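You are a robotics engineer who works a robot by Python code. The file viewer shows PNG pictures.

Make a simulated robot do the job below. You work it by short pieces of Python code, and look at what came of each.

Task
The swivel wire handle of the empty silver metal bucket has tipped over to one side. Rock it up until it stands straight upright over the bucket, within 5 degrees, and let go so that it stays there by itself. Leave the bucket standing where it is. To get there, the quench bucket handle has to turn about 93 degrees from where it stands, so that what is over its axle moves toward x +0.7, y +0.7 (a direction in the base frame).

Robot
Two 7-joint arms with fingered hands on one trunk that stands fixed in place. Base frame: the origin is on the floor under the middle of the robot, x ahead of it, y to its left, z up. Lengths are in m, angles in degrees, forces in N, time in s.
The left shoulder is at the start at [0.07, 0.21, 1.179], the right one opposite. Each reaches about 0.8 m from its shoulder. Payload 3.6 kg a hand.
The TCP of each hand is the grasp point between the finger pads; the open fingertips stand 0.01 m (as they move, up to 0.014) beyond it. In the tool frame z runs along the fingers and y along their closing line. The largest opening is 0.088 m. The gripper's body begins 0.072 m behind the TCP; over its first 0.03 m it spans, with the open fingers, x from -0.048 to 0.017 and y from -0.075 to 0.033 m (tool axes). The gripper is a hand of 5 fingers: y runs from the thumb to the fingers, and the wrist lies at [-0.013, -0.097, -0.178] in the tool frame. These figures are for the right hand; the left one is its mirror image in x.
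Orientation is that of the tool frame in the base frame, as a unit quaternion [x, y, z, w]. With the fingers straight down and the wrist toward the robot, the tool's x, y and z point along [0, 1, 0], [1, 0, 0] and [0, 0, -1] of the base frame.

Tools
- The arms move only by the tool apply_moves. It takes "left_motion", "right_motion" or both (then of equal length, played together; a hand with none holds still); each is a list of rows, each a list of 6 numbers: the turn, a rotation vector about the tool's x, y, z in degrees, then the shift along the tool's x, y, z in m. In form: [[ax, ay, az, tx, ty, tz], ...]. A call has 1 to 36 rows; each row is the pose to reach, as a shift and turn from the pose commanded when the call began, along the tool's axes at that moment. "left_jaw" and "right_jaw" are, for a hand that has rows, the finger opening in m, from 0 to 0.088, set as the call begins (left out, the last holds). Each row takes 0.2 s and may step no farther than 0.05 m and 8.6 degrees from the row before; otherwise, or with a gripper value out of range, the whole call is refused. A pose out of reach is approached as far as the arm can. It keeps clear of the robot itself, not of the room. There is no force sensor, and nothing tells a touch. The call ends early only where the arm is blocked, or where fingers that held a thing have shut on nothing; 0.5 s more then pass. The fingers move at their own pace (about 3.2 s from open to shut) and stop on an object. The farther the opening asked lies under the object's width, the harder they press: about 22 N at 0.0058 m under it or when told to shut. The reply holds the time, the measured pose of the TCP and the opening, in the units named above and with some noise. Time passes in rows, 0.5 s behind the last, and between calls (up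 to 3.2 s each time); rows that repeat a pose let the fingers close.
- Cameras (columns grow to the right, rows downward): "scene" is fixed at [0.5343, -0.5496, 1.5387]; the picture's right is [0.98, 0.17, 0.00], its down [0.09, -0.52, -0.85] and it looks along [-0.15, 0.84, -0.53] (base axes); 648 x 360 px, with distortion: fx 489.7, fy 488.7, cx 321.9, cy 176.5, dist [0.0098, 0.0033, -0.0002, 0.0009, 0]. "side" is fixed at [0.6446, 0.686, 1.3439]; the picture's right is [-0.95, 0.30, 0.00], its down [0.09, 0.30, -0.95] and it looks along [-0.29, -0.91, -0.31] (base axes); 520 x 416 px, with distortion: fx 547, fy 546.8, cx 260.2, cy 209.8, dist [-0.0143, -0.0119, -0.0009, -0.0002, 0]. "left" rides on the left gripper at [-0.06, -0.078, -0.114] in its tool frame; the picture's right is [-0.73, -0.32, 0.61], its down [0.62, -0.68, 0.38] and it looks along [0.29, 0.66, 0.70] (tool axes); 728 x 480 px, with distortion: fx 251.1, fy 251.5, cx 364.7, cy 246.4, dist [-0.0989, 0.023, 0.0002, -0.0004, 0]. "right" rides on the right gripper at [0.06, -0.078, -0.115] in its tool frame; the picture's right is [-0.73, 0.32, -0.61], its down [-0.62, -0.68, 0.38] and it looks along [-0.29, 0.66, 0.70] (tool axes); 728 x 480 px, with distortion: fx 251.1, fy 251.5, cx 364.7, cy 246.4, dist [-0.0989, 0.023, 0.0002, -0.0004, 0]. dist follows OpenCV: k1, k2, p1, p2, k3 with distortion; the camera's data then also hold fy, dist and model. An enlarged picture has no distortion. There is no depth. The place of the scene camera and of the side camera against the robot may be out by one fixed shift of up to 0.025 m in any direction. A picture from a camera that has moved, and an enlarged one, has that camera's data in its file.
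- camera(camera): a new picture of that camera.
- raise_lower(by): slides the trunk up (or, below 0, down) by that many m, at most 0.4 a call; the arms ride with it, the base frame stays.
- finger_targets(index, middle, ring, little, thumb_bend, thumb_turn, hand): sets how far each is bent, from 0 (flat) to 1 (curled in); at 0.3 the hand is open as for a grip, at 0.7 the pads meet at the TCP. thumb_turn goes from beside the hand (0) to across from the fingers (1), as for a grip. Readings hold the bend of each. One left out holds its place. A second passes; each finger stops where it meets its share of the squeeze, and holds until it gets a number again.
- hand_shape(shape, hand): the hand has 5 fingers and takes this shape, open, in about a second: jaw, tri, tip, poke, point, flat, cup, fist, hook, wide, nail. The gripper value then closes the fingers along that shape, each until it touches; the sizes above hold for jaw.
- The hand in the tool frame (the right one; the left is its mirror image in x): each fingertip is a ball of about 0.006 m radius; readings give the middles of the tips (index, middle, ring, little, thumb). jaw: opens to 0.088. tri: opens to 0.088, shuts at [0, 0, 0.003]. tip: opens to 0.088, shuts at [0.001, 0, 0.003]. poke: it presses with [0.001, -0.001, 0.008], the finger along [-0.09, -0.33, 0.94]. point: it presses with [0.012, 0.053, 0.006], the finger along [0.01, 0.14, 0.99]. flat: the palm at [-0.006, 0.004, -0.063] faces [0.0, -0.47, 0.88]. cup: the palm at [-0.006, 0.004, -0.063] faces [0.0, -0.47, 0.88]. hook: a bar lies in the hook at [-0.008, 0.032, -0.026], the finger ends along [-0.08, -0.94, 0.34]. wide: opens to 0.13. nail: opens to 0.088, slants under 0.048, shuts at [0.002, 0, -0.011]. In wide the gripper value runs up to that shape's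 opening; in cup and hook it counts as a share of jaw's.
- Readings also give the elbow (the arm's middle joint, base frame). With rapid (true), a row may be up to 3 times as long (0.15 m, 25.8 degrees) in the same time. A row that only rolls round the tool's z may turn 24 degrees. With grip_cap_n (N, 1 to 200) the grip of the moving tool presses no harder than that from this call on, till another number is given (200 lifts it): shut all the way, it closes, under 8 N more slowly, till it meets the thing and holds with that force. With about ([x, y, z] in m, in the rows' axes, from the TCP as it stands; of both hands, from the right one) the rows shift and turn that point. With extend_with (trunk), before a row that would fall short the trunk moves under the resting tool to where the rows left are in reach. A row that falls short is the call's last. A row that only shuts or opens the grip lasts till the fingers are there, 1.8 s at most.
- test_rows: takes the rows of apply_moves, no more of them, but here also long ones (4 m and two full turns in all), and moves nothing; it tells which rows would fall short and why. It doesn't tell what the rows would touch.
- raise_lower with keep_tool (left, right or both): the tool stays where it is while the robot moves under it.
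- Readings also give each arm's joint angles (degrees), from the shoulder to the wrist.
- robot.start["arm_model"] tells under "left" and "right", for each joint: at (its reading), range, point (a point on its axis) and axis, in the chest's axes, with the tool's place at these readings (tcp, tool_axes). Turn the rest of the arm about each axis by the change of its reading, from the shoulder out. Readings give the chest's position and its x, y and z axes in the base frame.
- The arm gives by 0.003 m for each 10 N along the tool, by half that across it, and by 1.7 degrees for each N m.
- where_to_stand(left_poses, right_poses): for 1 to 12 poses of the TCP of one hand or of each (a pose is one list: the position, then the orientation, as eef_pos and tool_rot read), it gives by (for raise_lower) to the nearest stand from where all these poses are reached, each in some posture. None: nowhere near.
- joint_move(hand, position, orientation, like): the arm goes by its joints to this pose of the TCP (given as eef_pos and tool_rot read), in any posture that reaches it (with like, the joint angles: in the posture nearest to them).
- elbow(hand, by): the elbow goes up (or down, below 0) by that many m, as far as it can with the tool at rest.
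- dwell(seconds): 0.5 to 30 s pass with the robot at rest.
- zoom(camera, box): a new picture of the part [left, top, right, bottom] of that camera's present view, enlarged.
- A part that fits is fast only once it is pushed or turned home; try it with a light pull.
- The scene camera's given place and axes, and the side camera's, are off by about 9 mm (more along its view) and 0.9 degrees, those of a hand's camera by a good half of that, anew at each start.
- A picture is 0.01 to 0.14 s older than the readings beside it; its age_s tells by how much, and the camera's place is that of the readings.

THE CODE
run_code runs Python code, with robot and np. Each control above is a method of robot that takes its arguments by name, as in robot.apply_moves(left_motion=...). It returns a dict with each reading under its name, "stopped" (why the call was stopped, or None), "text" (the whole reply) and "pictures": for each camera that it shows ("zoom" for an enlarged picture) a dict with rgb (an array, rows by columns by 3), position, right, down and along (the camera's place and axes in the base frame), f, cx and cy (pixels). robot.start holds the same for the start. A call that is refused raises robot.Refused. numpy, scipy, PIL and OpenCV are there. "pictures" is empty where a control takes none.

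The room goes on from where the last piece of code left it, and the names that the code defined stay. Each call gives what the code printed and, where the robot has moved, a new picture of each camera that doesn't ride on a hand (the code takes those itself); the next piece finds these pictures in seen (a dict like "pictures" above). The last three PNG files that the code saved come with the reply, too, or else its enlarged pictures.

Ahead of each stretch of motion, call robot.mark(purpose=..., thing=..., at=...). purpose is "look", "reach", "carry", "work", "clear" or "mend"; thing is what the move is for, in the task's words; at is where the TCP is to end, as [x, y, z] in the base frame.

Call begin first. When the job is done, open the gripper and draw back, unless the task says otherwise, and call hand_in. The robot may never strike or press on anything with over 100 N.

Request:
begin()

```text
The code runs in /workdir/runs/start0.
t: 0.0
left_eef_pos: [0.4882, 0.2919, 1.2508]
left_tool_rot: [0.707, 0.708, 0.0, 0.0]
left_finger_gap: 0.0878
left_shape: jaw
left_bend: [0.3, 0.3, 0.3, 0.3, 0.3, 0.97]
left_fingertips: [[-0.0046, 0.0486, 0.0018], [0.0087, 0.0501, 0.0032], [0.023, 0.0501, -0.0002], [0.0355, 0.0483, -0.0163], [-0.0006, -0.0496, 0.0007]]
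left_joint angles: [-11.8, 128.5, 35.3, 103.7, 110.6, -66.1, 35.8]
left_elbow: [0.1354, 0.4425, 1.3731]
right_eef_pos: [0.542, -0.1764, 1.2915]
right_tool_rot: [0.707, 0.708, 0.0, -0.001]
right_finger_gap: 0.0876
right_shape: jaw
right_bend: [0.3, 0.3, 0.3, 0.3, 0.3, 0.97]
right_fingertips: [[0.0047, 0.0496, 0.0018], [-0.0087, 0.0502, 0.002], [-0.0233, 0.0506, -0.0005], [-0.0362, 0.0478, -0.0156], [0.0003, -0.05, 0.0014]]
right_joint angles: [140.2, 38.3, -108.0, 87.3, 100.8, -80.9, 46.5]
right_elbow: [0.2438, -0.3785, 1.3713]
trunk travel left (down, up): [-0.715, 0.225]
chest position: [0.0025, 0.0001, 1.1782]
chest axes: [[1.0, 0.0004, -0.0023], [-0.0004, 1.0, -0.0004], [0.0023, 0.0004, 1.0]]
at 0 s; pictures: scene, side
```

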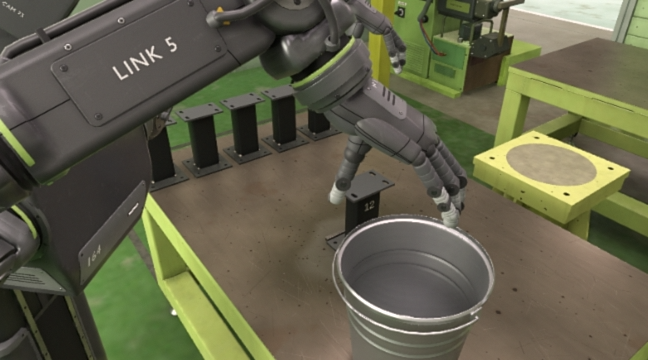

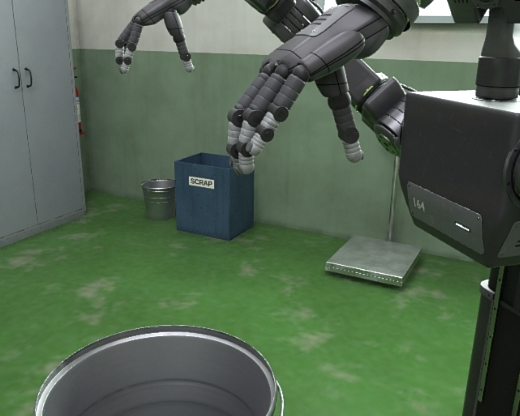

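```python
from PIL import Image
import cv2
print(robot.start.keys())
print(robot.start['arm_model'])
def save(p,name): Image.fromarray(p['rgb']).save(name)
r=robot.zoom(camera='scene',box=[310,190,520,360]); zs=r['pictures']['zoom']; save(zs,'zs.png')
print({k:v for k,v in zs.items() if k!='rgb'}, zs['rgb'].shape)
r=robot.camera(camera='left'); pl=r['pictures']['left']; save(pl,'l.png')
r=robot.camera(camera='right'); pr=r['pictures']['right']; save(pr,'r.png')
print({k:v for k,v in pr.items() if k!='rgb'})
print({k:v for k,v in pl.items() if k!='rgb'})
```

```text
dict_keys(['stopped', 'text', 't', 'left_eef_pos', 'left_tool_rot', 'left_finger_gap', 'left_shape', 'left_bend', 'left_fingertips', 'left_joint angles', 'left_elbow', 'right_eef_pos', 'right_tool_rot', 'right_finger_gap', 'right_shape', 'right_bend', 'right_fingertips', 'right_joint angles', 'right_elbow', 'trunk travel left (down, up)', 'chest position', 'chest axes', 'pictures', 'arm_model'])
{'left': {'at': [-11.76, 128.48, 35.28, 103.67, 110.65, -66.11, 35.82], 'range': [[-66.0, 170.0], [-23.0, 147.0], [-147.0, 147.0], [2.0, 144.0], [-164.0, 164.0], [-81.0, 81.0], [-172.0, 172.0]], 'point': [[0.0672, 0.1419, 0.0004], [0.0672, 0.2098, 0.0004], [0.0788, 0.2818, 0.0565], [0.1316, 0.4394, 0.1955], [0.2192, 0.4093, 0.2265], [0.3847, 0.3035, 0.2515], [0.418, 0.3035, 0.2077]], 'axis': [[0.0, -1.0, -0.0004], [0.9795, 0.0001, -0.2016], [-0.1254, -0.7826, -0.6098], [0.4369, 0.5082, -0.7422], [-0.8358, 0.5343, -0.1262], [-0.4651, -0.8113, -0.3543], [-0.6051, -0.0007, 0.7961]], 'slides': [False, False, False, False, False, False, False], 'tcp': [0.4824, 0.291, 0.074], 'tool_axes': [[-0.0011, 1.0, 0.0001], [1.0, 0.0011, 0.0042], [0.0042, 0.0001, -1.0]]}, 'right': {'at': [140.2, 38.35, -107.99, 87.32, 100.84, -80.89,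 46.46], 'range': [[-66.0, 170.0], [-23.0, 147.0], [-147.0, 147.0], [2.0, 144.0], [-164.0, 164.0], [-81.0, 81.0], [-172.0, 172.0]], 'point': [[0.0672, -0.1428, 0.0002], [0.0672, -0.2108, 0.0002], [0.1133, -0.2679, 0.0558], [0.2387, -0.3795, 0.1928], [0.3118, -0.3318, 0.2366], [0.438, -0.19, 0.2931], [0.4712, -0.19, 0.2493]], 'axis': [[0.0, -1.0, -0.0004], [0.7698, 0.0003, -0.6383], [0.5006, -0.6207, 0.6034], [-0.6098, 0.2419, 0.7547], [0.6371, 0.716, 0.2854], [0.5776, -0.6887, 0.4382], [0.6048, 0.0005, -0.7964]], 'slides': [False, False, False, False, False, False, False], 'tcp': [0.5355, -0.1773, 0.1157], 'tool_axes': [[-0.0004, 1.0, 0.0003], [1.0, 0.0004, 0.0037], [0.0037, 0.0003, -1.0]]}}
{'position': array([ 0.5343, -0.5496,  1.5387]), 'right': array([0.9846, 0.1748, 0.    ]), 'down': array([ 0.0921, -0.5184, -0.8501]), 'along': array([-0.1486,  0.8371, -0.5266]), 'f': 1033.6, 'cx': 128.0, 'cy': -28.6, 'age_s': 0.096} (359, 648, 3)
{'position': array([ 0.4632, -0.1164,  1.4077]), 'right': array([ 0.3242, -0.7249,  0.6079]), 'down': array([-0.6808, -0.6249, -0.3822]), 'along': array([ 0.6568, -0.2899, -0.696 ]), 'f': 251.1, 'cx': 364.7, 'cy': 246.4, 'fy': 251.5, 'dist': array([-0.0989,  0.023 ,  0.0002, -0.0004,  0.    ]), 'model': 'radial', 'age_s': 0.033}
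{'position': array([0.4093, 0.2316, 1.3636]), 'right': array([-0.3227, -0.726 , -0.6072]), 'down': array([-0.6816,  0.6234, -0.3832]), 'along': array([ 0.6568,  0.2902, -0.696 ]), 'f': 251.1, 'cx': 364.7, 'cy': 246.4, 'fy': 251.5, 'dist': array([-0.0989,  0.023 ,  0.0002, -0.0004,  0.    ]), 'model': 'radial', 'age_s': 0.046}
at 0 s; pictures: zs.png, l.png, r.png
```

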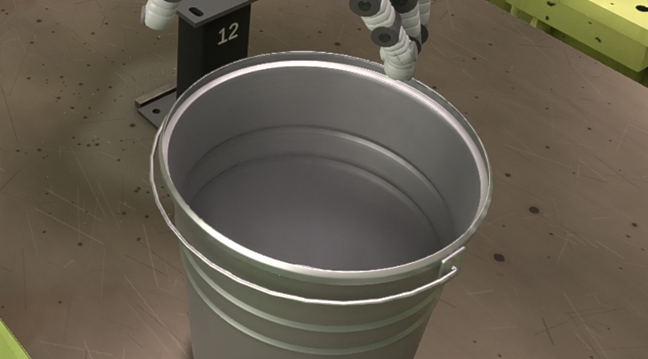

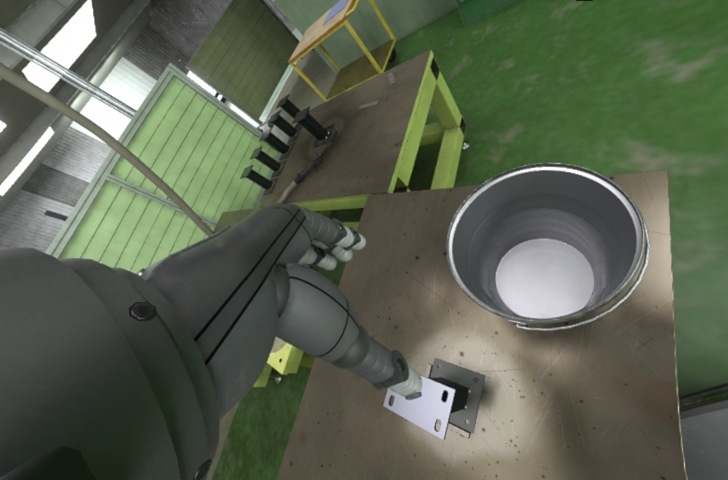

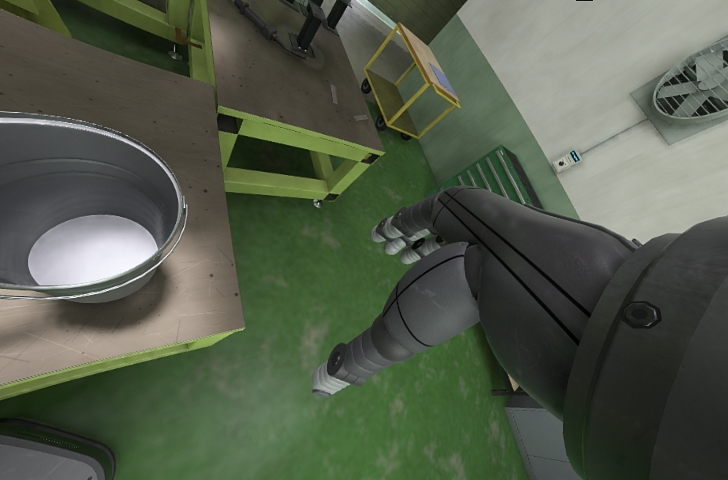

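```python
r=robot.zoom(camera='left',box=[420,150,690,345]); zl=r['pictures']['zoom']; save(zl,'zl.png')
r=robot.zoom(camera='right',box=[0,100,260,320]); zr=r['pictures']['zoom']; save(zr,'zr.png')
r=robot.zoom(camera='side',box=[20,290,300,416]); zd=r['pictures']['zoom']; save(zd,'zd.png')
for p in (zl,zr,zd): print({k:v for k,v in p.items() if k!='rgb'}, p['rgb'].shape)
```

```text
{'position': array([0.4093, 0.2316, 1.3636]), 'right': array([-0.3227, -0.726 , -0.6072]), 'down': array([-0.6816,  0.6234, -0.3832]), 'along': array([ 0.6568,  0.2902, -0.696 ]), 'f': 551.6, 'cx': -97.8, 'cy': 237.0, 'age_s': 0.046} (479, 728, 3)
{'position': array([ 0.4632, -0.1164,  1.4077]), 'right': array([ 0.3242, -0.7249,  0.6079]), 'down': array([-0.6808, -0.6249, -0.3822]), 'along': array([ 0.6568, -0.2899, -0.696 ]), 'f': 494.8, 'cx': 825.9, 'cy': 318.6, 'age_s': 0.033} (479, 728, 3)
{'position': array([0.6446, 0.686 , 1.3439]), 'right': array([-0.9537,  0.3008,  0.    ]), 'down': array([ 0.0937,  0.2971, -0.9502]), 'along': array([-0.2859, -0.9062, -0.3116]), 'f': 1009.6, 'cx': 446.2, 'cy': 27.7, 'age_s': 0.085} (417, 520, 3)
at 0 s; pictures: zl.png, zr.png, zd.png
```

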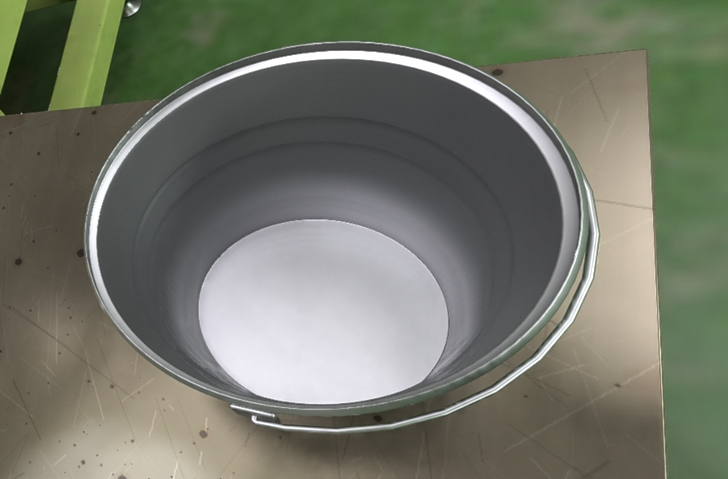

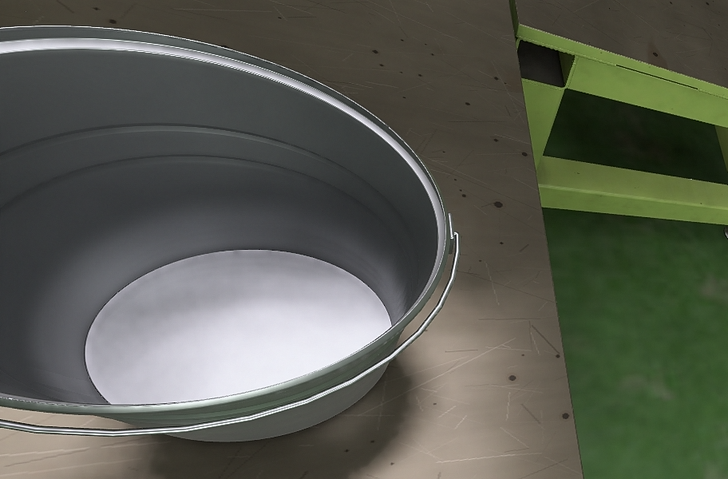

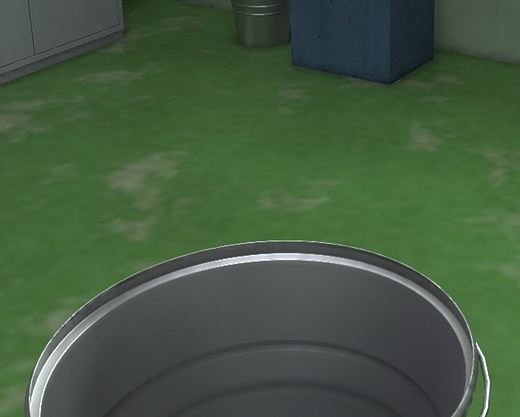

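```python
from scipy.optimize import least_squares
from scipy.spatial.transform import Rotation as Rot
def proj(p,X):
    X=np.atleast_2d(X)-p['position']
    x=X@p['right']/(X@p['along']); y=X@p['down']/(X@p['along'])
    if 'dist' in p:
        k1,k2,p1,p2,k3=p['dist']; r2=x*x+y*y; s=1+k1*r2+k2*r2**2+k3*r2**3
        x,y=x*s+2*p1*x*y+p2*(r2+2*x*x), y*s+p1*(r2+2*y*y)+2*p2*x*y
    return np.c_[p['cx']+p['f']*x,p['cy']+p.get('fy',p['f'])*y]
def ray(p,uv):
    uv=np.atleast_2d(np.array(uv,float))
    if 'dist' in p:
        K=np.array([[p['f'],0,p['cx']],[0,p['fy'],p['cy']],[0,0,1]])
        xy=cv2.undistortPoints(uv[:,None],K,np.array(p['dist']))[:,0]
    else: xy=(uv-[p['cx'],p['cy']])/p['f']
    d=xy[:,:1]*p['right']+xy[:,1:]*p['down']+p['along']
    return d/np.linalg.norm(d,axis=1)[:,None]
def onz(p,uv,z):
    d=ray(p,uv); return p['position']+d*((z-p['position'][2])/d[:,2])[:,None]
def tri(obs):
    A=np.zeros((3,3));b=np.zeros(3)
    for p,uv in obs:
        d=ray(p,uv)[0];M=np.eye(3)-np.outer(d,d);A+=M;b+=M@p['position']
    X=np.linalg.solve(A,b)
    return X,[np.round(proj(p,X)[0]-uv,1) for p,uv in obs]
rim={'s':(zs,[(300,52),(492,185),(160,150),(330,284),(200,79),(440,95),(465,243),(230,253)]),
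'l':(zl,[(85,235),(345,42),(590,225),(320,416),(160,101),(480,68),(150,362),(500,361)]),
'r':(zr,[(40,26),(450,235),(130,419),(300,76),(400,140),(300,391)]),
'd':(zd,[(290,241),(27,410),(478,370),(100,298),(420,271)])}
def res(q):
    out=[]
    for p,uv in rim.values():
        X=onz(p,uv,q[2]); out+=list(np.linalg.norm(X[:,:2]-q[:2],axis=1)-q[3])
    return out
s=least_squares(res,[0.55,0.05,1.0,0.14]); print(s.x,np.round(s.fun,4))
for k,(p,uv) in rim.items():
    X=onz(p,uv,s.x[2]); f=least_squares(lambda q:np.linalg.norm(X[:,:2]-q[:2],axis=1)-q[2],[.55,.05,.14]); print(k,f.x,np.round(f.fun,4))
print(tri([(zs,(456,269)),(zr,(456,235))]))
r=robot.zoom(camera='scene',box=[430,280,510,340]); a=r['pictures']['zoom']; save(a,'a.png')
r=robot.zoom(camera='left',box=[490,295,590,355]); b=r['pictures']['zoom']; save(b,'b.png')
r=robot.zoom(camera='scene',box=[320,240,440,340]); c=r['pictures']['zoom']; save(c,'c.png')
```

```text
[0.58818368 0.13810071 0.94739681 0.1396375 ] [-0.0002 -0.0089  0.0064  0.009   0.0042 -0.0068 -0.0041  0.0115 -0.0004
 -0.0064 -0.0057 -0.001  -0.0016 -0.0065  0.0006 -0.0049  0.0091 -0.0006
 -0.0033  0.0055  0.0017 -0.0018  0.0056  0.0028 -0.0084  0.0062 -0.002 ]
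s [0.57998395 0.13301688 0.14067634] [ 0.0022 -0.0026 -0.0036  0.0031 -0.0008  0.0016 -0.0021  0.0021]
l [0.58885169 0.1418478  0.1365914 ] [-0.0009 -0.0006  0.0003  0.0007  0.0008  0.0003  0.0003 -0.0009]
r [0.58912509 0.14398157 0.14218374] [ 0.0007  0.0005 -0.0014 -0.0002 -0.0009  0.0014]
d [0.59251668 0.13052541 0.13824112] [ 0.0008  0.0004 -0.     -0.0008 -0.0004]
(array([0.68842278, 0.03699028, 0.93430831]), [array([ 6.2, -3.3]), array([-2.6,  5.6])])
at 0 s; pictures: a.png, b.png, c.png
```

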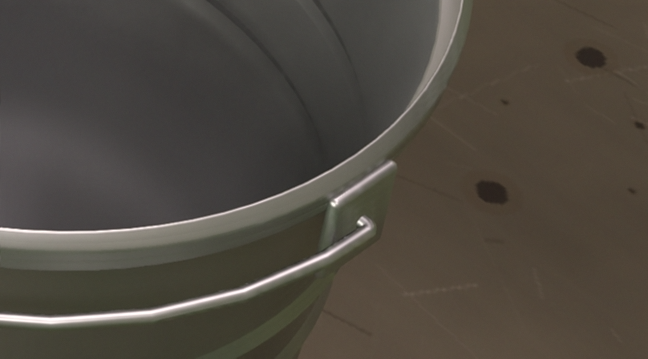

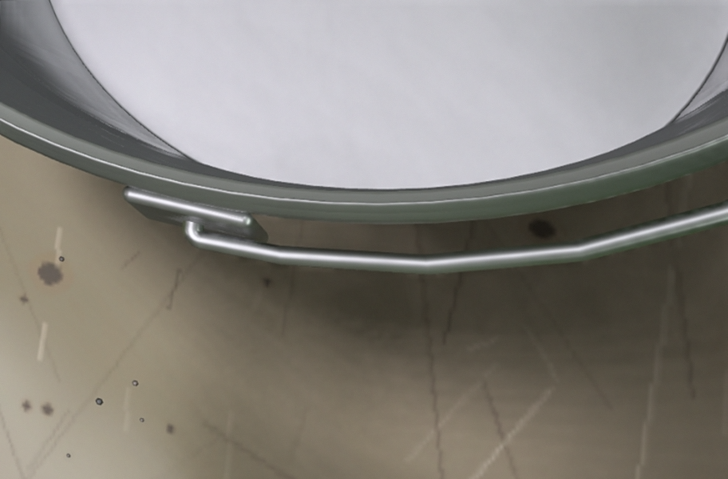

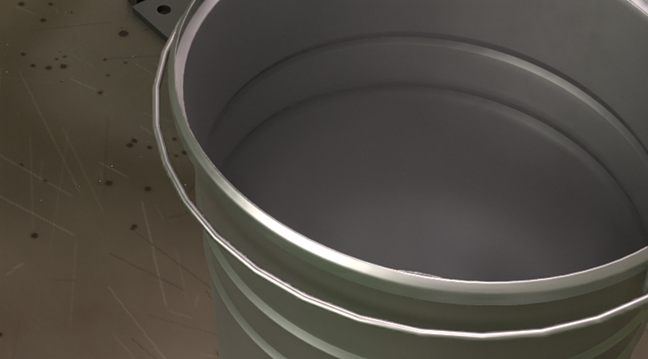

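```python
wire={'s':[(438,282),(410,294),(375,301),(335,303),(295,298),(253,286),(215,267),(183,243),(163,213),(153,185),(152,155),(158,130)],
'l':[(285,427),(338,431),(393,425),(447,411),(497,388),(540,357),(570,321),(590,280),(597,237),(593,200)],
'r':[(455,265),(445,300),(425,328),(395,353),(350,381),(298,403),(237,420),(170,430),(100,433),(35,429)],
'd':[(479,347),(488,385),(485,412)]}
hing={'s':(1,(456,269)),'r':(1,(457,235)),'l':(-1,(254,420))}
def adj(p,e):
    q=dict(p); R=Rot.from_rotvec(e[3:]).as_matrix()
    q['position']=p['position']+e[:3]
    for k in('right','down','along'): q[k]=R@p[k]
    return q
def model(q):
    cx,cy,zr_,Rr,dz,yaw,A,B,ang=q[:9]
    C=np.array([cx,cy,zr_-dz]); n=np.array([np.cos(yaw),np.sin(yaw),0]); ax=np.array([n[1],-n[0],0])
    u=np.cos(ang)*np.array([0,0,1.])-np.sin(ang)*n
    t=np.linspace(0,np.pi,200)
    W=C+A*np.cos(t)[:,None]*ax+B*np.sin(t)[:,None]*u
    t=np.linspace(0,2*np.pi,400)
    Rm=np.c_[cx+Rr*np.cos(t),cy+Rr*np.sin(t),zr_+0*t]
    return C,ax,u,W,Rm
def sd(P,uv):
    out=[]
    for x in np.array(uv,float):
        a=P[:-1];d=P[1:]-a;t=np.clip(((x-a)*d).sum(1)/(d*d).sum(1),0,1);e=x-(a+t[:,None]*d);i=np.argmin((e*e).sum(1))
        out.append(np.sign(d[i,0]*e[i,1]-d[i,1]*e[i,0])*np.linalg.norm(e[i]))
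    return np.array(out)
def raydist(p,uv,P):
    d=ray(p,uv); X=P-p['position']; out=[]
    for di in d:
        Y=X-np.outer(X@di,di); a=Y[:-1];dd=Y[1:]-a;t=np.clip((-a*dd).sum(1)/(dd*dd).sum(1),0,1);e=a+t[:,None]*dd;i=np.argmin((e*e).sum(1))
        out.append(np.linalg.norm(e[i])*np.sign(np.cross(dd[i],e[i])@di))
    return np.array(out)
keys='slrd'
def res(q):
    C,ax,u,W,Rm=model(q); out=[]
    for i,k in enumerate(keys):
        e=q[9+6*i:15+6*i]; p=adj(rim[k][0],e); sc=1 if k in'sd' else .55
        out+=list(e[:3]/(0.007*sc))+list(e[3:]/(np.radians(.55)*sc))
        out+=list((raydist(p,rim[k][1],Rm)+0.005)/0.001)
        out+=list(raydist(p,wire[k],W)/0.001)
        if k in hing: out+=list((proj(p,C+hing[k][0]*q[6]*ax)[0]-hing[k][1])/1.5)
    return np.array(out)
q0=np.r_[.588,.138,.947,.135,.02,np.pi/4,.15,.15,np.radians(93),np.zeros(24)]
print(raydist(zl,rim['l'][1],model(q0)[4]))
s=least_squares(res,q0,x_scale=0.01,loss='soft_l1'); q=s.x
cov=np.linalg.inv(s.jac.T@s.jac)
np.set_printoptions(suppress=True,precision=4,linewidth=150)
print(q[:9],np.degrees(q[[5,8]]),np.sqrt(np.diag(cov))[:9]); print(q[9:].reshape(4,6)); print(np.round(s.fun,1))
C,ax,u,W,Rm=model(q)
for i,k in enumerate('slr'):
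    p=adj(rim[k][0],q[9+6*i:15+6*i]); im=cv2.resize(p['rgb'],None,fx=2,fy=2,interpolation=cv2.INTER_CUBIC)
    for x in proj(p,W[::4]): cv2.circle(im,tuple(np.int32(x*2+.5)),1,(255,0,0),-1)
    for x in proj(p,Rm[::4]): cv2.circle(im,tuple(np.int32(x*2+.5)),1,(0,255,255),-1)
    for x in rim[k][1]+wire[k]: cv2.circle(im,tuple(np.int32(np.array(x)*2)),2,(255,255,0),-1)
    Image.fromarray(im).save(f'o{k}.png')
```

```text
[-0.00424978  0.00118044  0.00120143 -0.0034651  -0.00277858  0.00154759
 -0.00531529  0.000464  ]
[0.5909 0.1364 0.9419 0.1339 0.0101 0.7757 0.1457 0.1445 1.6377] [44.4465 93.836 ] [0.0034 0.0038 0.0069 0.0016 0.002  0.0068 0.0018 0.0018 0.0178]
[[ 0.0053  0.0089  0.0021 -0.0088  0.0043 -0.0123]
 [-0.0008 -0.0024  0.0018 -0.0029 -0.001   0.0004]
 [-0.0001 -0.0009 -0.0039 -0.009   0.0006 -0.0006]
 [-0.0015  0.0051  0.0017  0.0049 -0.0011 -0.0017]]
[ 0.8  1.3  0.3 -0.9  0.4 -1.3 -0.3  0.5  2.  -0.9 -0.1 -0.8  1.  -0.3  0.4  0.6 -0.  -0.1 -0.3 -0.1  0.2  1.6  0.2 -0.2 -0.5  0.4  0.1  0.7 -0.2
 -0.6  0.5 -0.6 -0.2  0.1  0.5  0.8  0.3 -0.1 -0.6  0.2 -0.3  1.6 -0.   0.3 -0.1 -0.   0.2  0.5  0.3  0.3  0.2  0.2  0.1  0.7 -0.  -0.2 -1.  -1.7
  0.1 -0.1 -1.4 -0.6 -1.6  0.2  0.8 -2.7 -0.5  1.3  1.1 -0.5 -0.7 -0.6 -0.3 -0.3 -0.2 -0.3  0.2  0.2 -0.2  0.7  0.2  0.5 -0.1 -0.2 -0.3  0.1  0.3
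  0.4 -0.5 -0.5 -0.4  0.6]
at 0 s; pictures: os.png, ol.png, or.png
```

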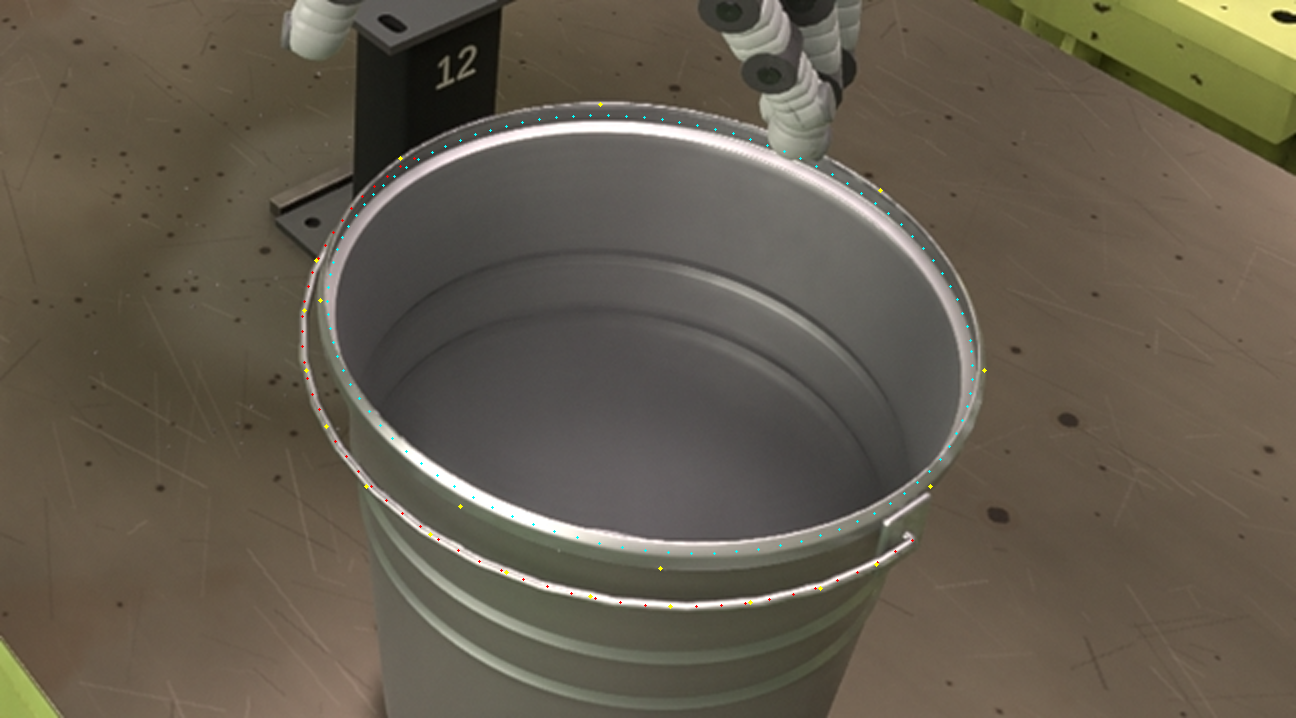

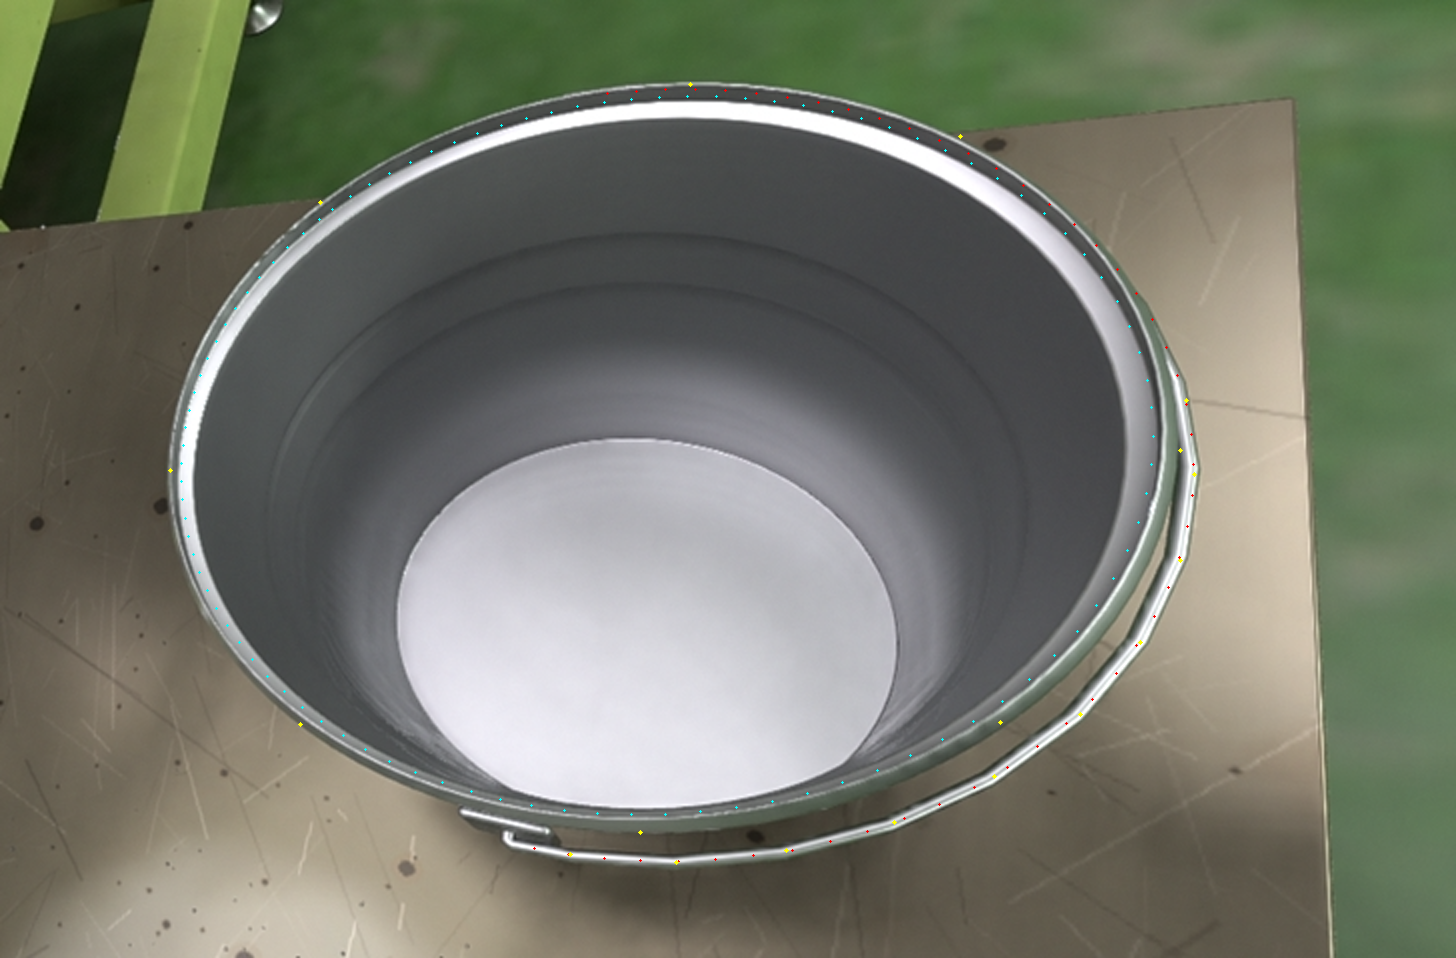

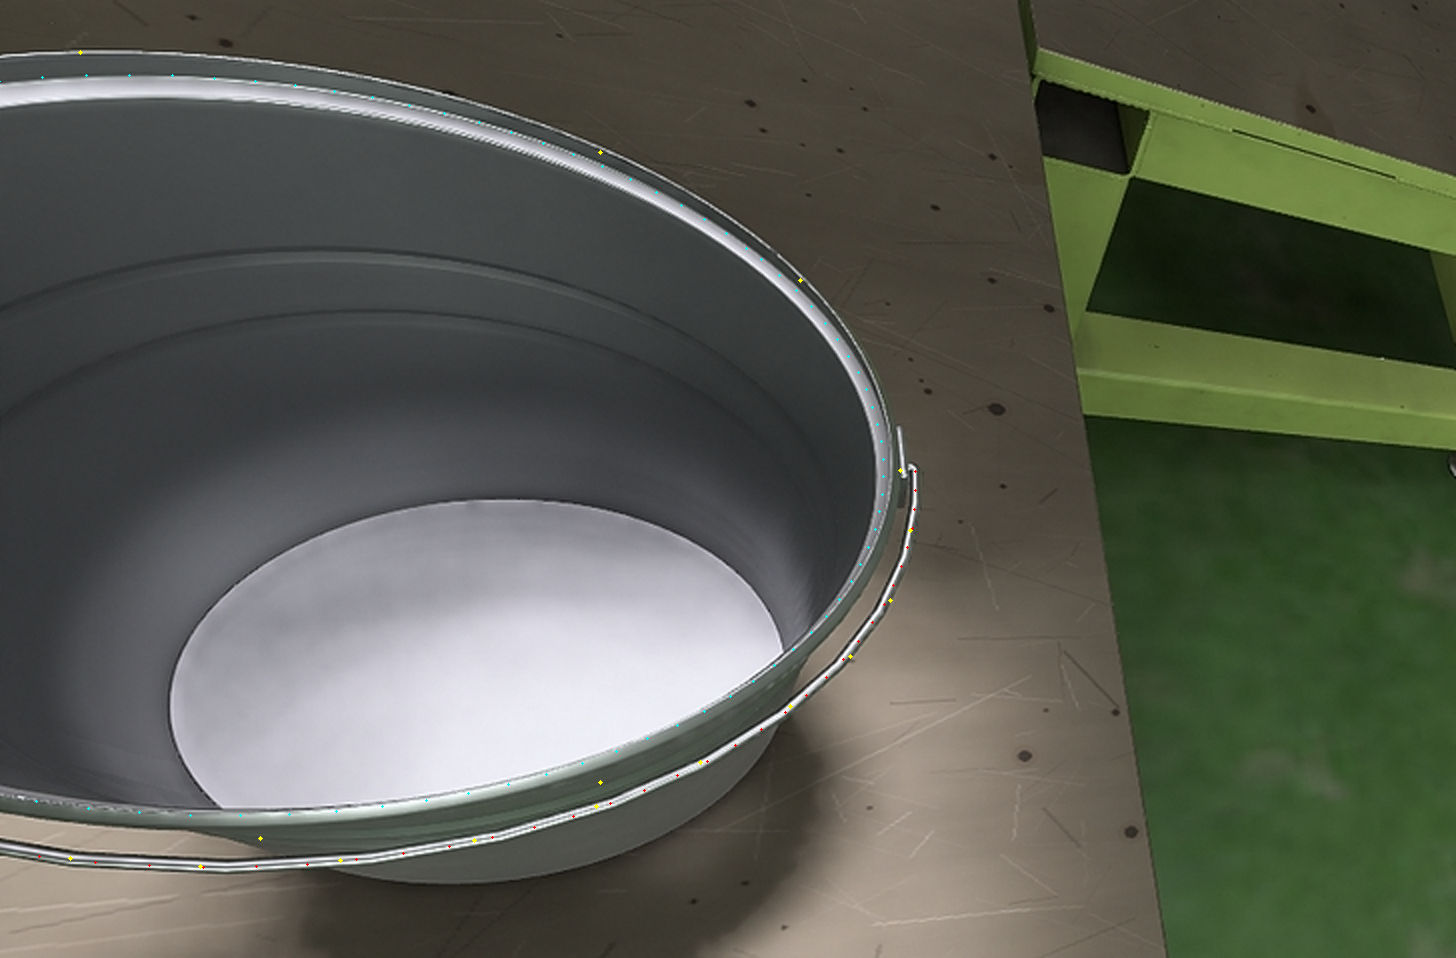

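```python
E={k:q[9+6*i:15+6*i] for i,k in enumerate(keys)}
X,e=tri([(adj(zl,E['l']),(647,49)),(adj(pr,E['r']),(244,328))]); print('corner',X,e)
zt=X[2]
print(onz(adj(pl,E['l']),[(667,171),(683,470),(370,195)],zt))
sc=robot.start['pictures']['scene']
print(tri([(adj(sc,E['s']),(368,184)),(adj(pl,E['l']),(421,404))]))
yaw=q[5]; n=np.array([np.cos(yaw),np.sin(yaw),0]); ez=np.array([0,0,1.])
def toolR(pitch,yaw=yaw):
    n=np.array([np.cos(yaw),np.sin(yaw),0]);p=np.radians(pitch)
    z=np.cos(p)*n-np.sin(p)*ez; y=np.sin(p)*n+np.cos(p)*ez
    return Rot.from_matrix(np.c_[np.cross(y,z),y,z])
def apex(a,C=C,B=q[7]): a=np.radians(a); return C+B*(np.cos(a)*ez-np.sin(a)*n)
def rows_from(P0,R0,poses):
    return [list(np.degrees((R0.inv()*R).as_rotvec()))+list(R0.inv().apply(P-P0)) for P,R in poses]
P0=np.array(robot.start['right_eef_pos']);R0=Rot.from_quat(robot.start['right_tool_rot'])
for p0,p1 in [(0,70),(10,70),(20,80),(30,90)]:
    poses=[(apex(93.5)-0.06*n,toolR(p0))]+[(apex(93.5*(1-t)),toolR(p0+(p1-p0)*t)) for t in np.linspace(0,1,5)]
    print(p0,p1,robot.where_to_stand(right_poses=[list(P)+list(R.as_quat()) for P,R in poses])['text'])
    print(robot.test_rows(right_motion=rows_from(P0,R0,poses))['text'])
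```

```text
corner [ 0.6311 -0.2122  0.6923] [array([-1.4, -0.5]), array([-0.2,  0.4])]
[[ 0.6287 -0.2098  0.6923]
 [ 0.247   0.1869  0.6923]
 [ 1.2531  0.3845  0.6923]]
(array([0.4763, 0.4621, 0.8864]), [array([-3.3,  0.7]), array([-3. , -3.9])])
0 70 by: 0.0
every row is in reach
right fingertips at the last pose, as now bent (base frame): [[0.62, 0.172, 1.092], [0.63, 0.163, 1.091], [0.639, 0.152, 1.094], [0.643, 0.138, 1.108], [0.556, 0.103, 1.059]]
10 70 by: 0.0
every row is in reach
right fingertips at the last pose, as now bent (base frame): [[0.62, 0.172, 1.092], [0.63, 0.163, 1.091], [0.639, 0.152, 1.094], [0.643, 0.138, 1.108], [0.556, 0.103, 1.059]]
20 80 by: 0.0
right hand would fall short: row 6 (row 6: joint 3 at its end (1 is at the shoulder); short by 0.02 m and 5.0 degrees; another posture of the arm reaches the last pose; with extend_with the robot looks for a place from which the rows are in reach)
right fingertips at the last pose, as now bent (base frame): [[0.621, 0.173, 1.083], [0.632, 0.164, 1.083], [0.641, 0.154, 1.086], [0.647, 0.141, 1.101], [0.555, 0.101, 1.067]]
30 90 by: 0.0
every row is in reach
right fingertips at the last pose, as now bent (base frame): [[0.621, 0.174, 1.075], [0.632, 0.164, 1.074], [0.642, 0.154, 1.077], [0.649, 0.144, 1.093], [0.554, 0.101, 1.076]]
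at 0 s; pictures: scene, side
```

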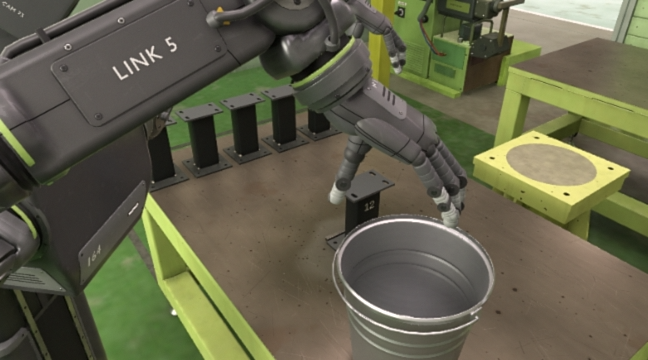

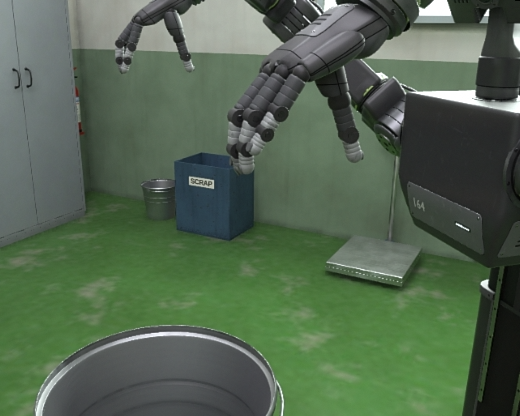

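```python
am=robot.start['arm_model']['right']; chest=np.array(robot.start['chest position'])
def fk(j,chest=chest):
    R=Rot.identity(); t=np.zeros(3); pts=[]
    for i in range(7):
        p=np.array(am['point'][i]);a=np.array(am['axis'][i]);pts.append(R.apply(p)+t+chest)
        Ri=Rot.from_rotvec(a*np.radians(j[i]-am['at'][i])); ti=p-Ri.apply(p)
        t=R.apply(ti)+t; R=R*Ri
    return R.apply(am['tcp'])+t+chest, R*Rot.from_matrix(np.array(am['tool_axes']).T), np.array(pts)
lo,hi=np.array(am['range']).T
def ik(P,R,j0):
    def f(j):
        p,r,_=fk(j); return np.r_[(p-P)*1000,np.degrees((r*R.inv()).as_rotvec())*3,(j-j0)*0.02,((j-(lo+hi)/2)/(hi-lo)*2)**3*0.5]
    s=least_squares(f,np.clip(j0,lo+.1,hi-.1),bounds=(lo,hi)); return s.x,np.abs(s.fun[:6]).max()
from scipy.spatial.transform import Slerp
for p0,p1 in [(0,60),(10,70)]:
    j=np.array(am['at']); Pp=apex(93.5)-0.06*n; sl=Slerp([0,1],Rot.concatenate([R0,toolR(p0)]))
    path=[(P0+(Pp-P0)*t,sl(t)) for t in np.linspace(0,1,11)[1:]]+[(apex(93.5*(1-t)),toolR(p0+(p1-p0)*t)) for t in np.linspace(0,1,8)]
    for P,R in path:
        j,e=ik(P,R,j); pts=fk(j)[2]; print(np.round(j),round(e,1),pts[3].round(2),pts[5].round(2))
    print()
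r=robot.zoom(camera='side',box=[210,70,390,190]); save(r['pictures']['zoom'],'a.png')
r=robot.zoom(camera='right',box=[280,190,480,410]); zf=r['pictures']['zoom']
im=zf['rgb'].copy()
for x in proj(zf,P0+R0.apply(robot.start['right_fingertips'])): cv2.circle(im,tuple(np.int32(x)),2,(255,0,0),-1)
Image.fromarray(im).save('b.png')
```

```text
[ 139.   45. -109.  103.   91.  -70.   56.] 0.0 [ 0.23 -0.41  1.35] [ 0.41 -0.19  1.42]
[ 135.   52. -108.  117.   76.  -61.   68.] 0.0 [ 0.23 -0.43  1.32] [ 0.38 -0.19  1.36]
[ 127.   57. -107.  129.   56.  -57.   81.] 0.0 [ 0.23 -0.45  1.29] [ 0.36 -0.19  1.29]
[ 115.   60. -106.  137.   30.  -55.   93.] 0.0 [ 0.23 -0.46  1.25] [ 0.34 -0.19  1.23]
[ 100.   61. -105.  141.    3.  -56.  104.] 0.0 [ 0.24 -0.46  1.2 ] [ 0.32 -0.19  1.16]
[  85.   59. -106.  140.  -26.  -57.  112.] 0.0 [ 0.25 -0.46  1.16] [ 0.31 -0.18  1.09]
[  72.   56. -107.  134.  -52.  -58.  122.] 0.0 [ 0.25 -0.45  1.11] [ 0.31 -0.17  1.02]
[  63.   51. -108.  125.  -74.  -62.  132.] 0.0 [ 0.26 -0.43  1.07] [ 0.31 -0.17  0.96]
[  55.   44. -108.  112.  -92.  -68.  142.] 0.0 [ 0.26 -0.4   1.03] [ 0.32 -0.15  0.89]
[  48.   36. -106.   96. -107.  -76.  150.] 0.0 [ 0.26 -0.37  1.  ] [ 0.33 -0.14  0.83]
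[  48.   28. -101.   86. -106.  -71.  154.] 0.0 [ 0.28 -0.33  0.98] [ 0.37 -0.1   0.83]
[ 51.  34. -98. 101. -96. -58. 144.] 0.0 [ 0.28 -0.36  1.01] [ 0.36 -0.11  0.89]
[ 56.  37. -95. 111. -79. -47. 132.] 0.0 [ 0.29 -0.37  1.03] [ 0.36 -0.1   0.95]
[ 66.  37. -96. 116. -55. -43. 118.] 0.0 [ 0.31 -0.37  1.07] [ 0.37 -0.1   1.01]
[ 78.  34. -99. 116. -31. -41. 108.] 0.0 [ 0.33 -0.36  1.12] [ 0.39 -0.08  1.06]
[  90.   29. -103.  112.  -10.  -39.  102.] 0.0 [ 0.35 -0.33  1.17] [ 0.41 -0.06  1.11]
[ 101.   22. -108.  103.   10.  -34.   96.] 0.0 [ 0.36 -0.3   1.23] [ 0.44 -0.03  1.15]
[ 111.   11. -116.   91.   32.  -25.   90.] 0.0 [ 0.36 -0.25  1.27] [0.48 0.01 1.18]

[ 139.   45. -109.  102.   93.  -70.   55.] 0.0 [ 0.23 -0.41  1.35] [ 0.41 -0.19  1.42]
[ 135.   51. -109.  116.   79.  -62.   66.] 0.0 [ 0.23 -0.43  1.33] [ 0.39 -0.19  1.36]
[ 128.   55. -108.  127.   61.  -57.   77.] 0.0 [ 0.23 -0.45  1.29] [ 0.36 -0.19  1.3 ]
[ 118.   59. -107.  135.   38.  -54.   89.] 0.0 [ 0.24 -0.46  1.26] [ 0.34 -0.19  1.24]
[ 104.   60. -106.  140.   13.  -54.   98.] 0.0 [ 0.24 -0.46  1.21] [ 0.33 -0.18  1.18]
[  90.   59. -105.  141.  -13.  -54.  106.] 0.0 [ 0.25 -0.46  1.17] [ 0.32 -0.18  1.11]
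[  76.   57. -106.  137.  -39.  -54.  115.] 0.0 [ 0.25 -0.45  1.13] [ 0.31 -0.18  1.05]
[  66.   53. -107.  129.  -63.  -56.  125.] 0.0 [ 0.25 -0.44  1.09] [ 0.31 -0.17  0.98]
[  58.   47. -108.  118.  -83.  -60.  135.] 0.0 [ 0.26 -0.42  1.05] [ 0.31 -0.16  0.92]
[  52.   41. -109.  105.  -98.  -66.  144.] 0.0 [ 0.26 -0.39  1.02] [ 0.32 -0.15  0.86]
[  52.   32. -103.   96.  -96.  -62.  147.] 0.0 [ 0.28 -0.35  1.  ] [ 0.36 -0.11  0.86]
[  56.   37. -101.  108.  -82.  -51.  135.] 0.0 [ 0.28 -0.37  1.03] [ 0.36 -0.11  0.92]
[  65.   39. -100.  116.  -59.  -45.  121.] 0.0 [ 0.3  -0.38  1.07] [ 0.36 -0.11  0.98]
[  77.   37. -103.  119.  -35.  -43.  110.] 0.0 [ 0.32 -0.37  1.11] [ 0.37 -0.09  1.04]
[  90.   33. -106.  117.  -12.  -41.  103.] 0.0 [ 0.34 -0.35  1.17] [ 0.39 -0.07  1.1 ]
[ 102.   26. -110.  110.    9.  -36.   98.] 0.0 [ 0.35 -0.32  1.23] [ 0.42 -0.05  1.14]
[ 112.   16. -117.   99.   31.  -27.   91.] 0.0 [ 0.35 -0.27  1.28] [ 0.45 -0.02  1.18]
[ 116.    6. -120.   84.   68.  -22.   62.] 0.0 [ 0.35 -0.22  1.3 ] [0.49 0.02 1.21]
at 0 s; pictures: a.png, b.png
```

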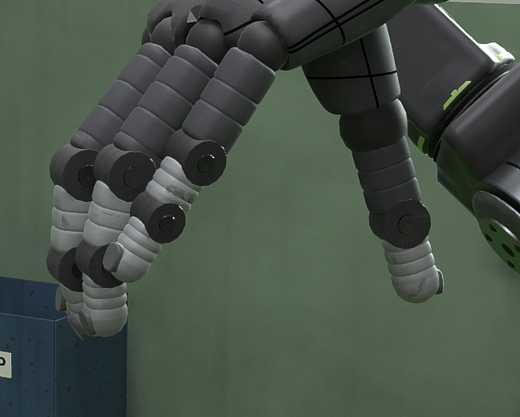

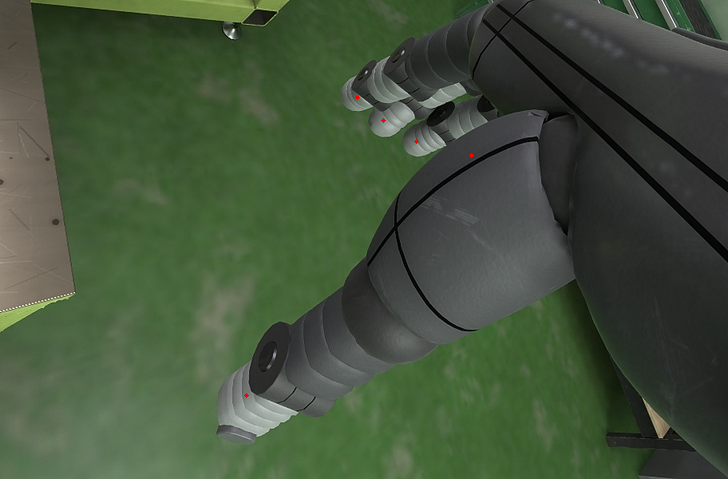

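```python
cur=[P0.copy(),R0]
def ss(N): t=np.arange(1,N+1)/N; return t*t*(3-2*t)
def go(poses,test=False,**kw):
    rows=rows_from(cur[0],cur[1],poses)
    if test: return robot.test_rows(right_motion=rows)['text']
    r=robot.apply_moves(right_motion=rows,**kw)
    cur[0],cur[1]=poses[-1]
    print('stopped',r['stopped'],'t',r['t'],'pos',r['right_eef_pos'],'err',np.array(r['right_eef_pos'])-cur[0],np.degrees((Rot.from_quat(r['right_tool_rot'])*cur[1].inv()).as_rotvec()),'gap',r['right_finger_gap'],r['right_joint angles'],r['chest position'])
    print(r['right_fingertips'])
    return r
Pp=apex(93.5)-0.05*n; sl=Slerp([0,1],Rot.concatenate([R0,toolR(5)]))
path=[(P0+(Pp-P0)*t+0.03*n*np.sin(np.pi*t)**2,sl(min(t,1))) for t in ss(19)]
tx=go(path,test=True); print(tx)
if 'every row is in reach' in tx:
    robot.mark(purpose='reach',thing='wire handle of the bucket',at=[float(v) for v in apex(93.5)])
    r1=go(path,right_jaw=0.026)
    p1=robot.camera(camera='right')['pictures']['right']; save(p1,'r.png')
    print(proj(p1,apex(93.5)),proj(p1,cur[0]))
```

```text
every row is in reach
right fingertips at the last pose, as now bent (base frame): [[0.452, 0.008, 0.972], [0.463, -0.002, 0.973], [0.47, -0.014, 0.973], [0.468, -0.034, 0.973], [0.449, -0.003, 0.874]]
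stopped None t 5.2 pos [0.4521, -0.0007, 0.925] err [-0.0001 -0.0011  0.002 ] [-0.0538  0.113  -0.1745] gap 0.0256 [50.4, 37.7, -107.3, 100.5, -102.5, -70.8, 147.3] [0.0022, 0.0003, 1.1778]
[[0.0051, 0.0194, 0.0035], [-0.0091, 0.0188, 0.0035], [-0.0223, 0.019, -0.0005], [-0.0366, 0.0207, -0.0101], [0.0, -0.0197, 0.0025]]
[[324.2676 307.1441]] [[362.4996 295.5269]]
at 5 s; pictures: scene, side, r.png
```

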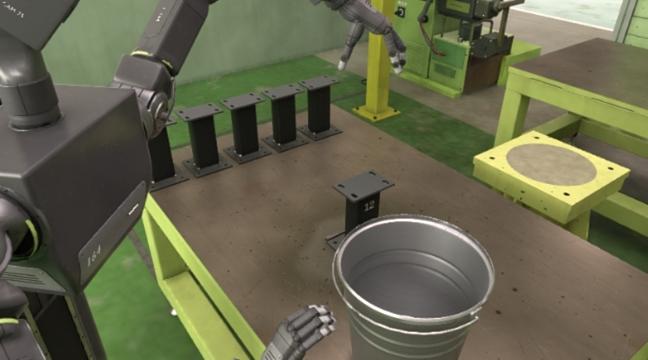

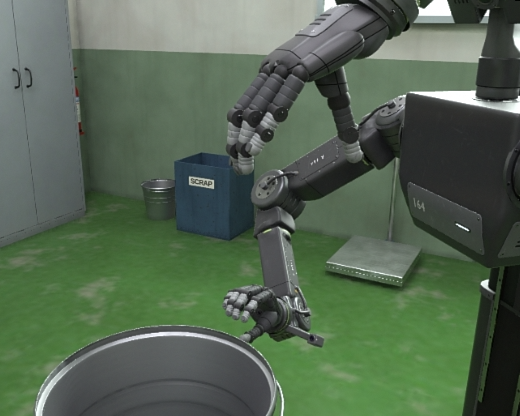

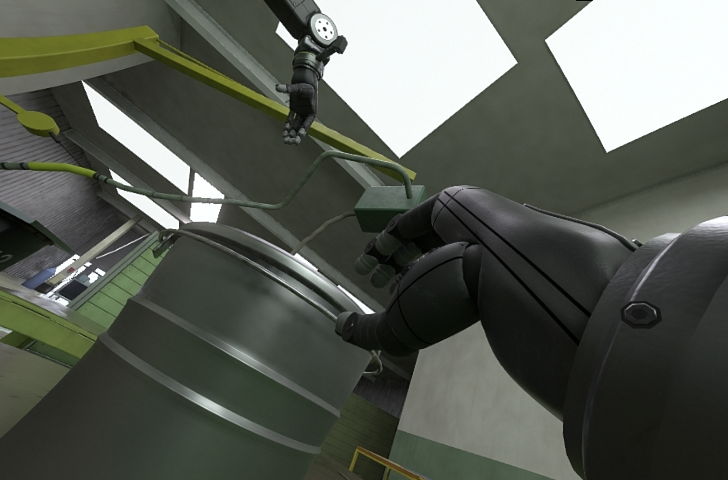

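```python
def Z(cam,box): return robot.zoom(camera=cam,box=box)['pictures']['zoom']
def tips(r): return np.array(r['right_eef_pos'])+Rot.from_quat(r['right_tool_rot']).apply(r['right_fingertips'])
def ov(p,name,e=None,sets=(),k=2):
    pp=adj(p,e) if e is not None else p
    im=cv2.resize(p['rgb'],None,fx=k,fy=k,interpolation=cv2.INTER_CUBIC)
    for X,col,rad in sets:
        for x in proj(pp,X): cv2.circle(im,tuple(np.int32(x*k+.5)),rad,col,-1)
    Image.fromarray(im).save(name)
zr1=Z('right',[140,200,420,390]); zl1=Z('left',[600,200,728,330]); zs1=Z('scene',[280,260,400,350]); zd1=Z('side',[205,275,305,416])
T1=tips(r1)
ov(zr1,'a.png',None,[(W[::4],(255,0,0),1),(T1,(0,255,0),3)])
ov(zl1,'b.png',E['l'],[(W[::4],(255,0,0),1),(T1,(0,255,0),3)])
ov(zs1,'c.png',E['s'],[(W[::4],(255,0,0),1),(T1,(0,255,0),3)])
```

```text
at 5 s; pictures: a.png, b.png, c.png
```

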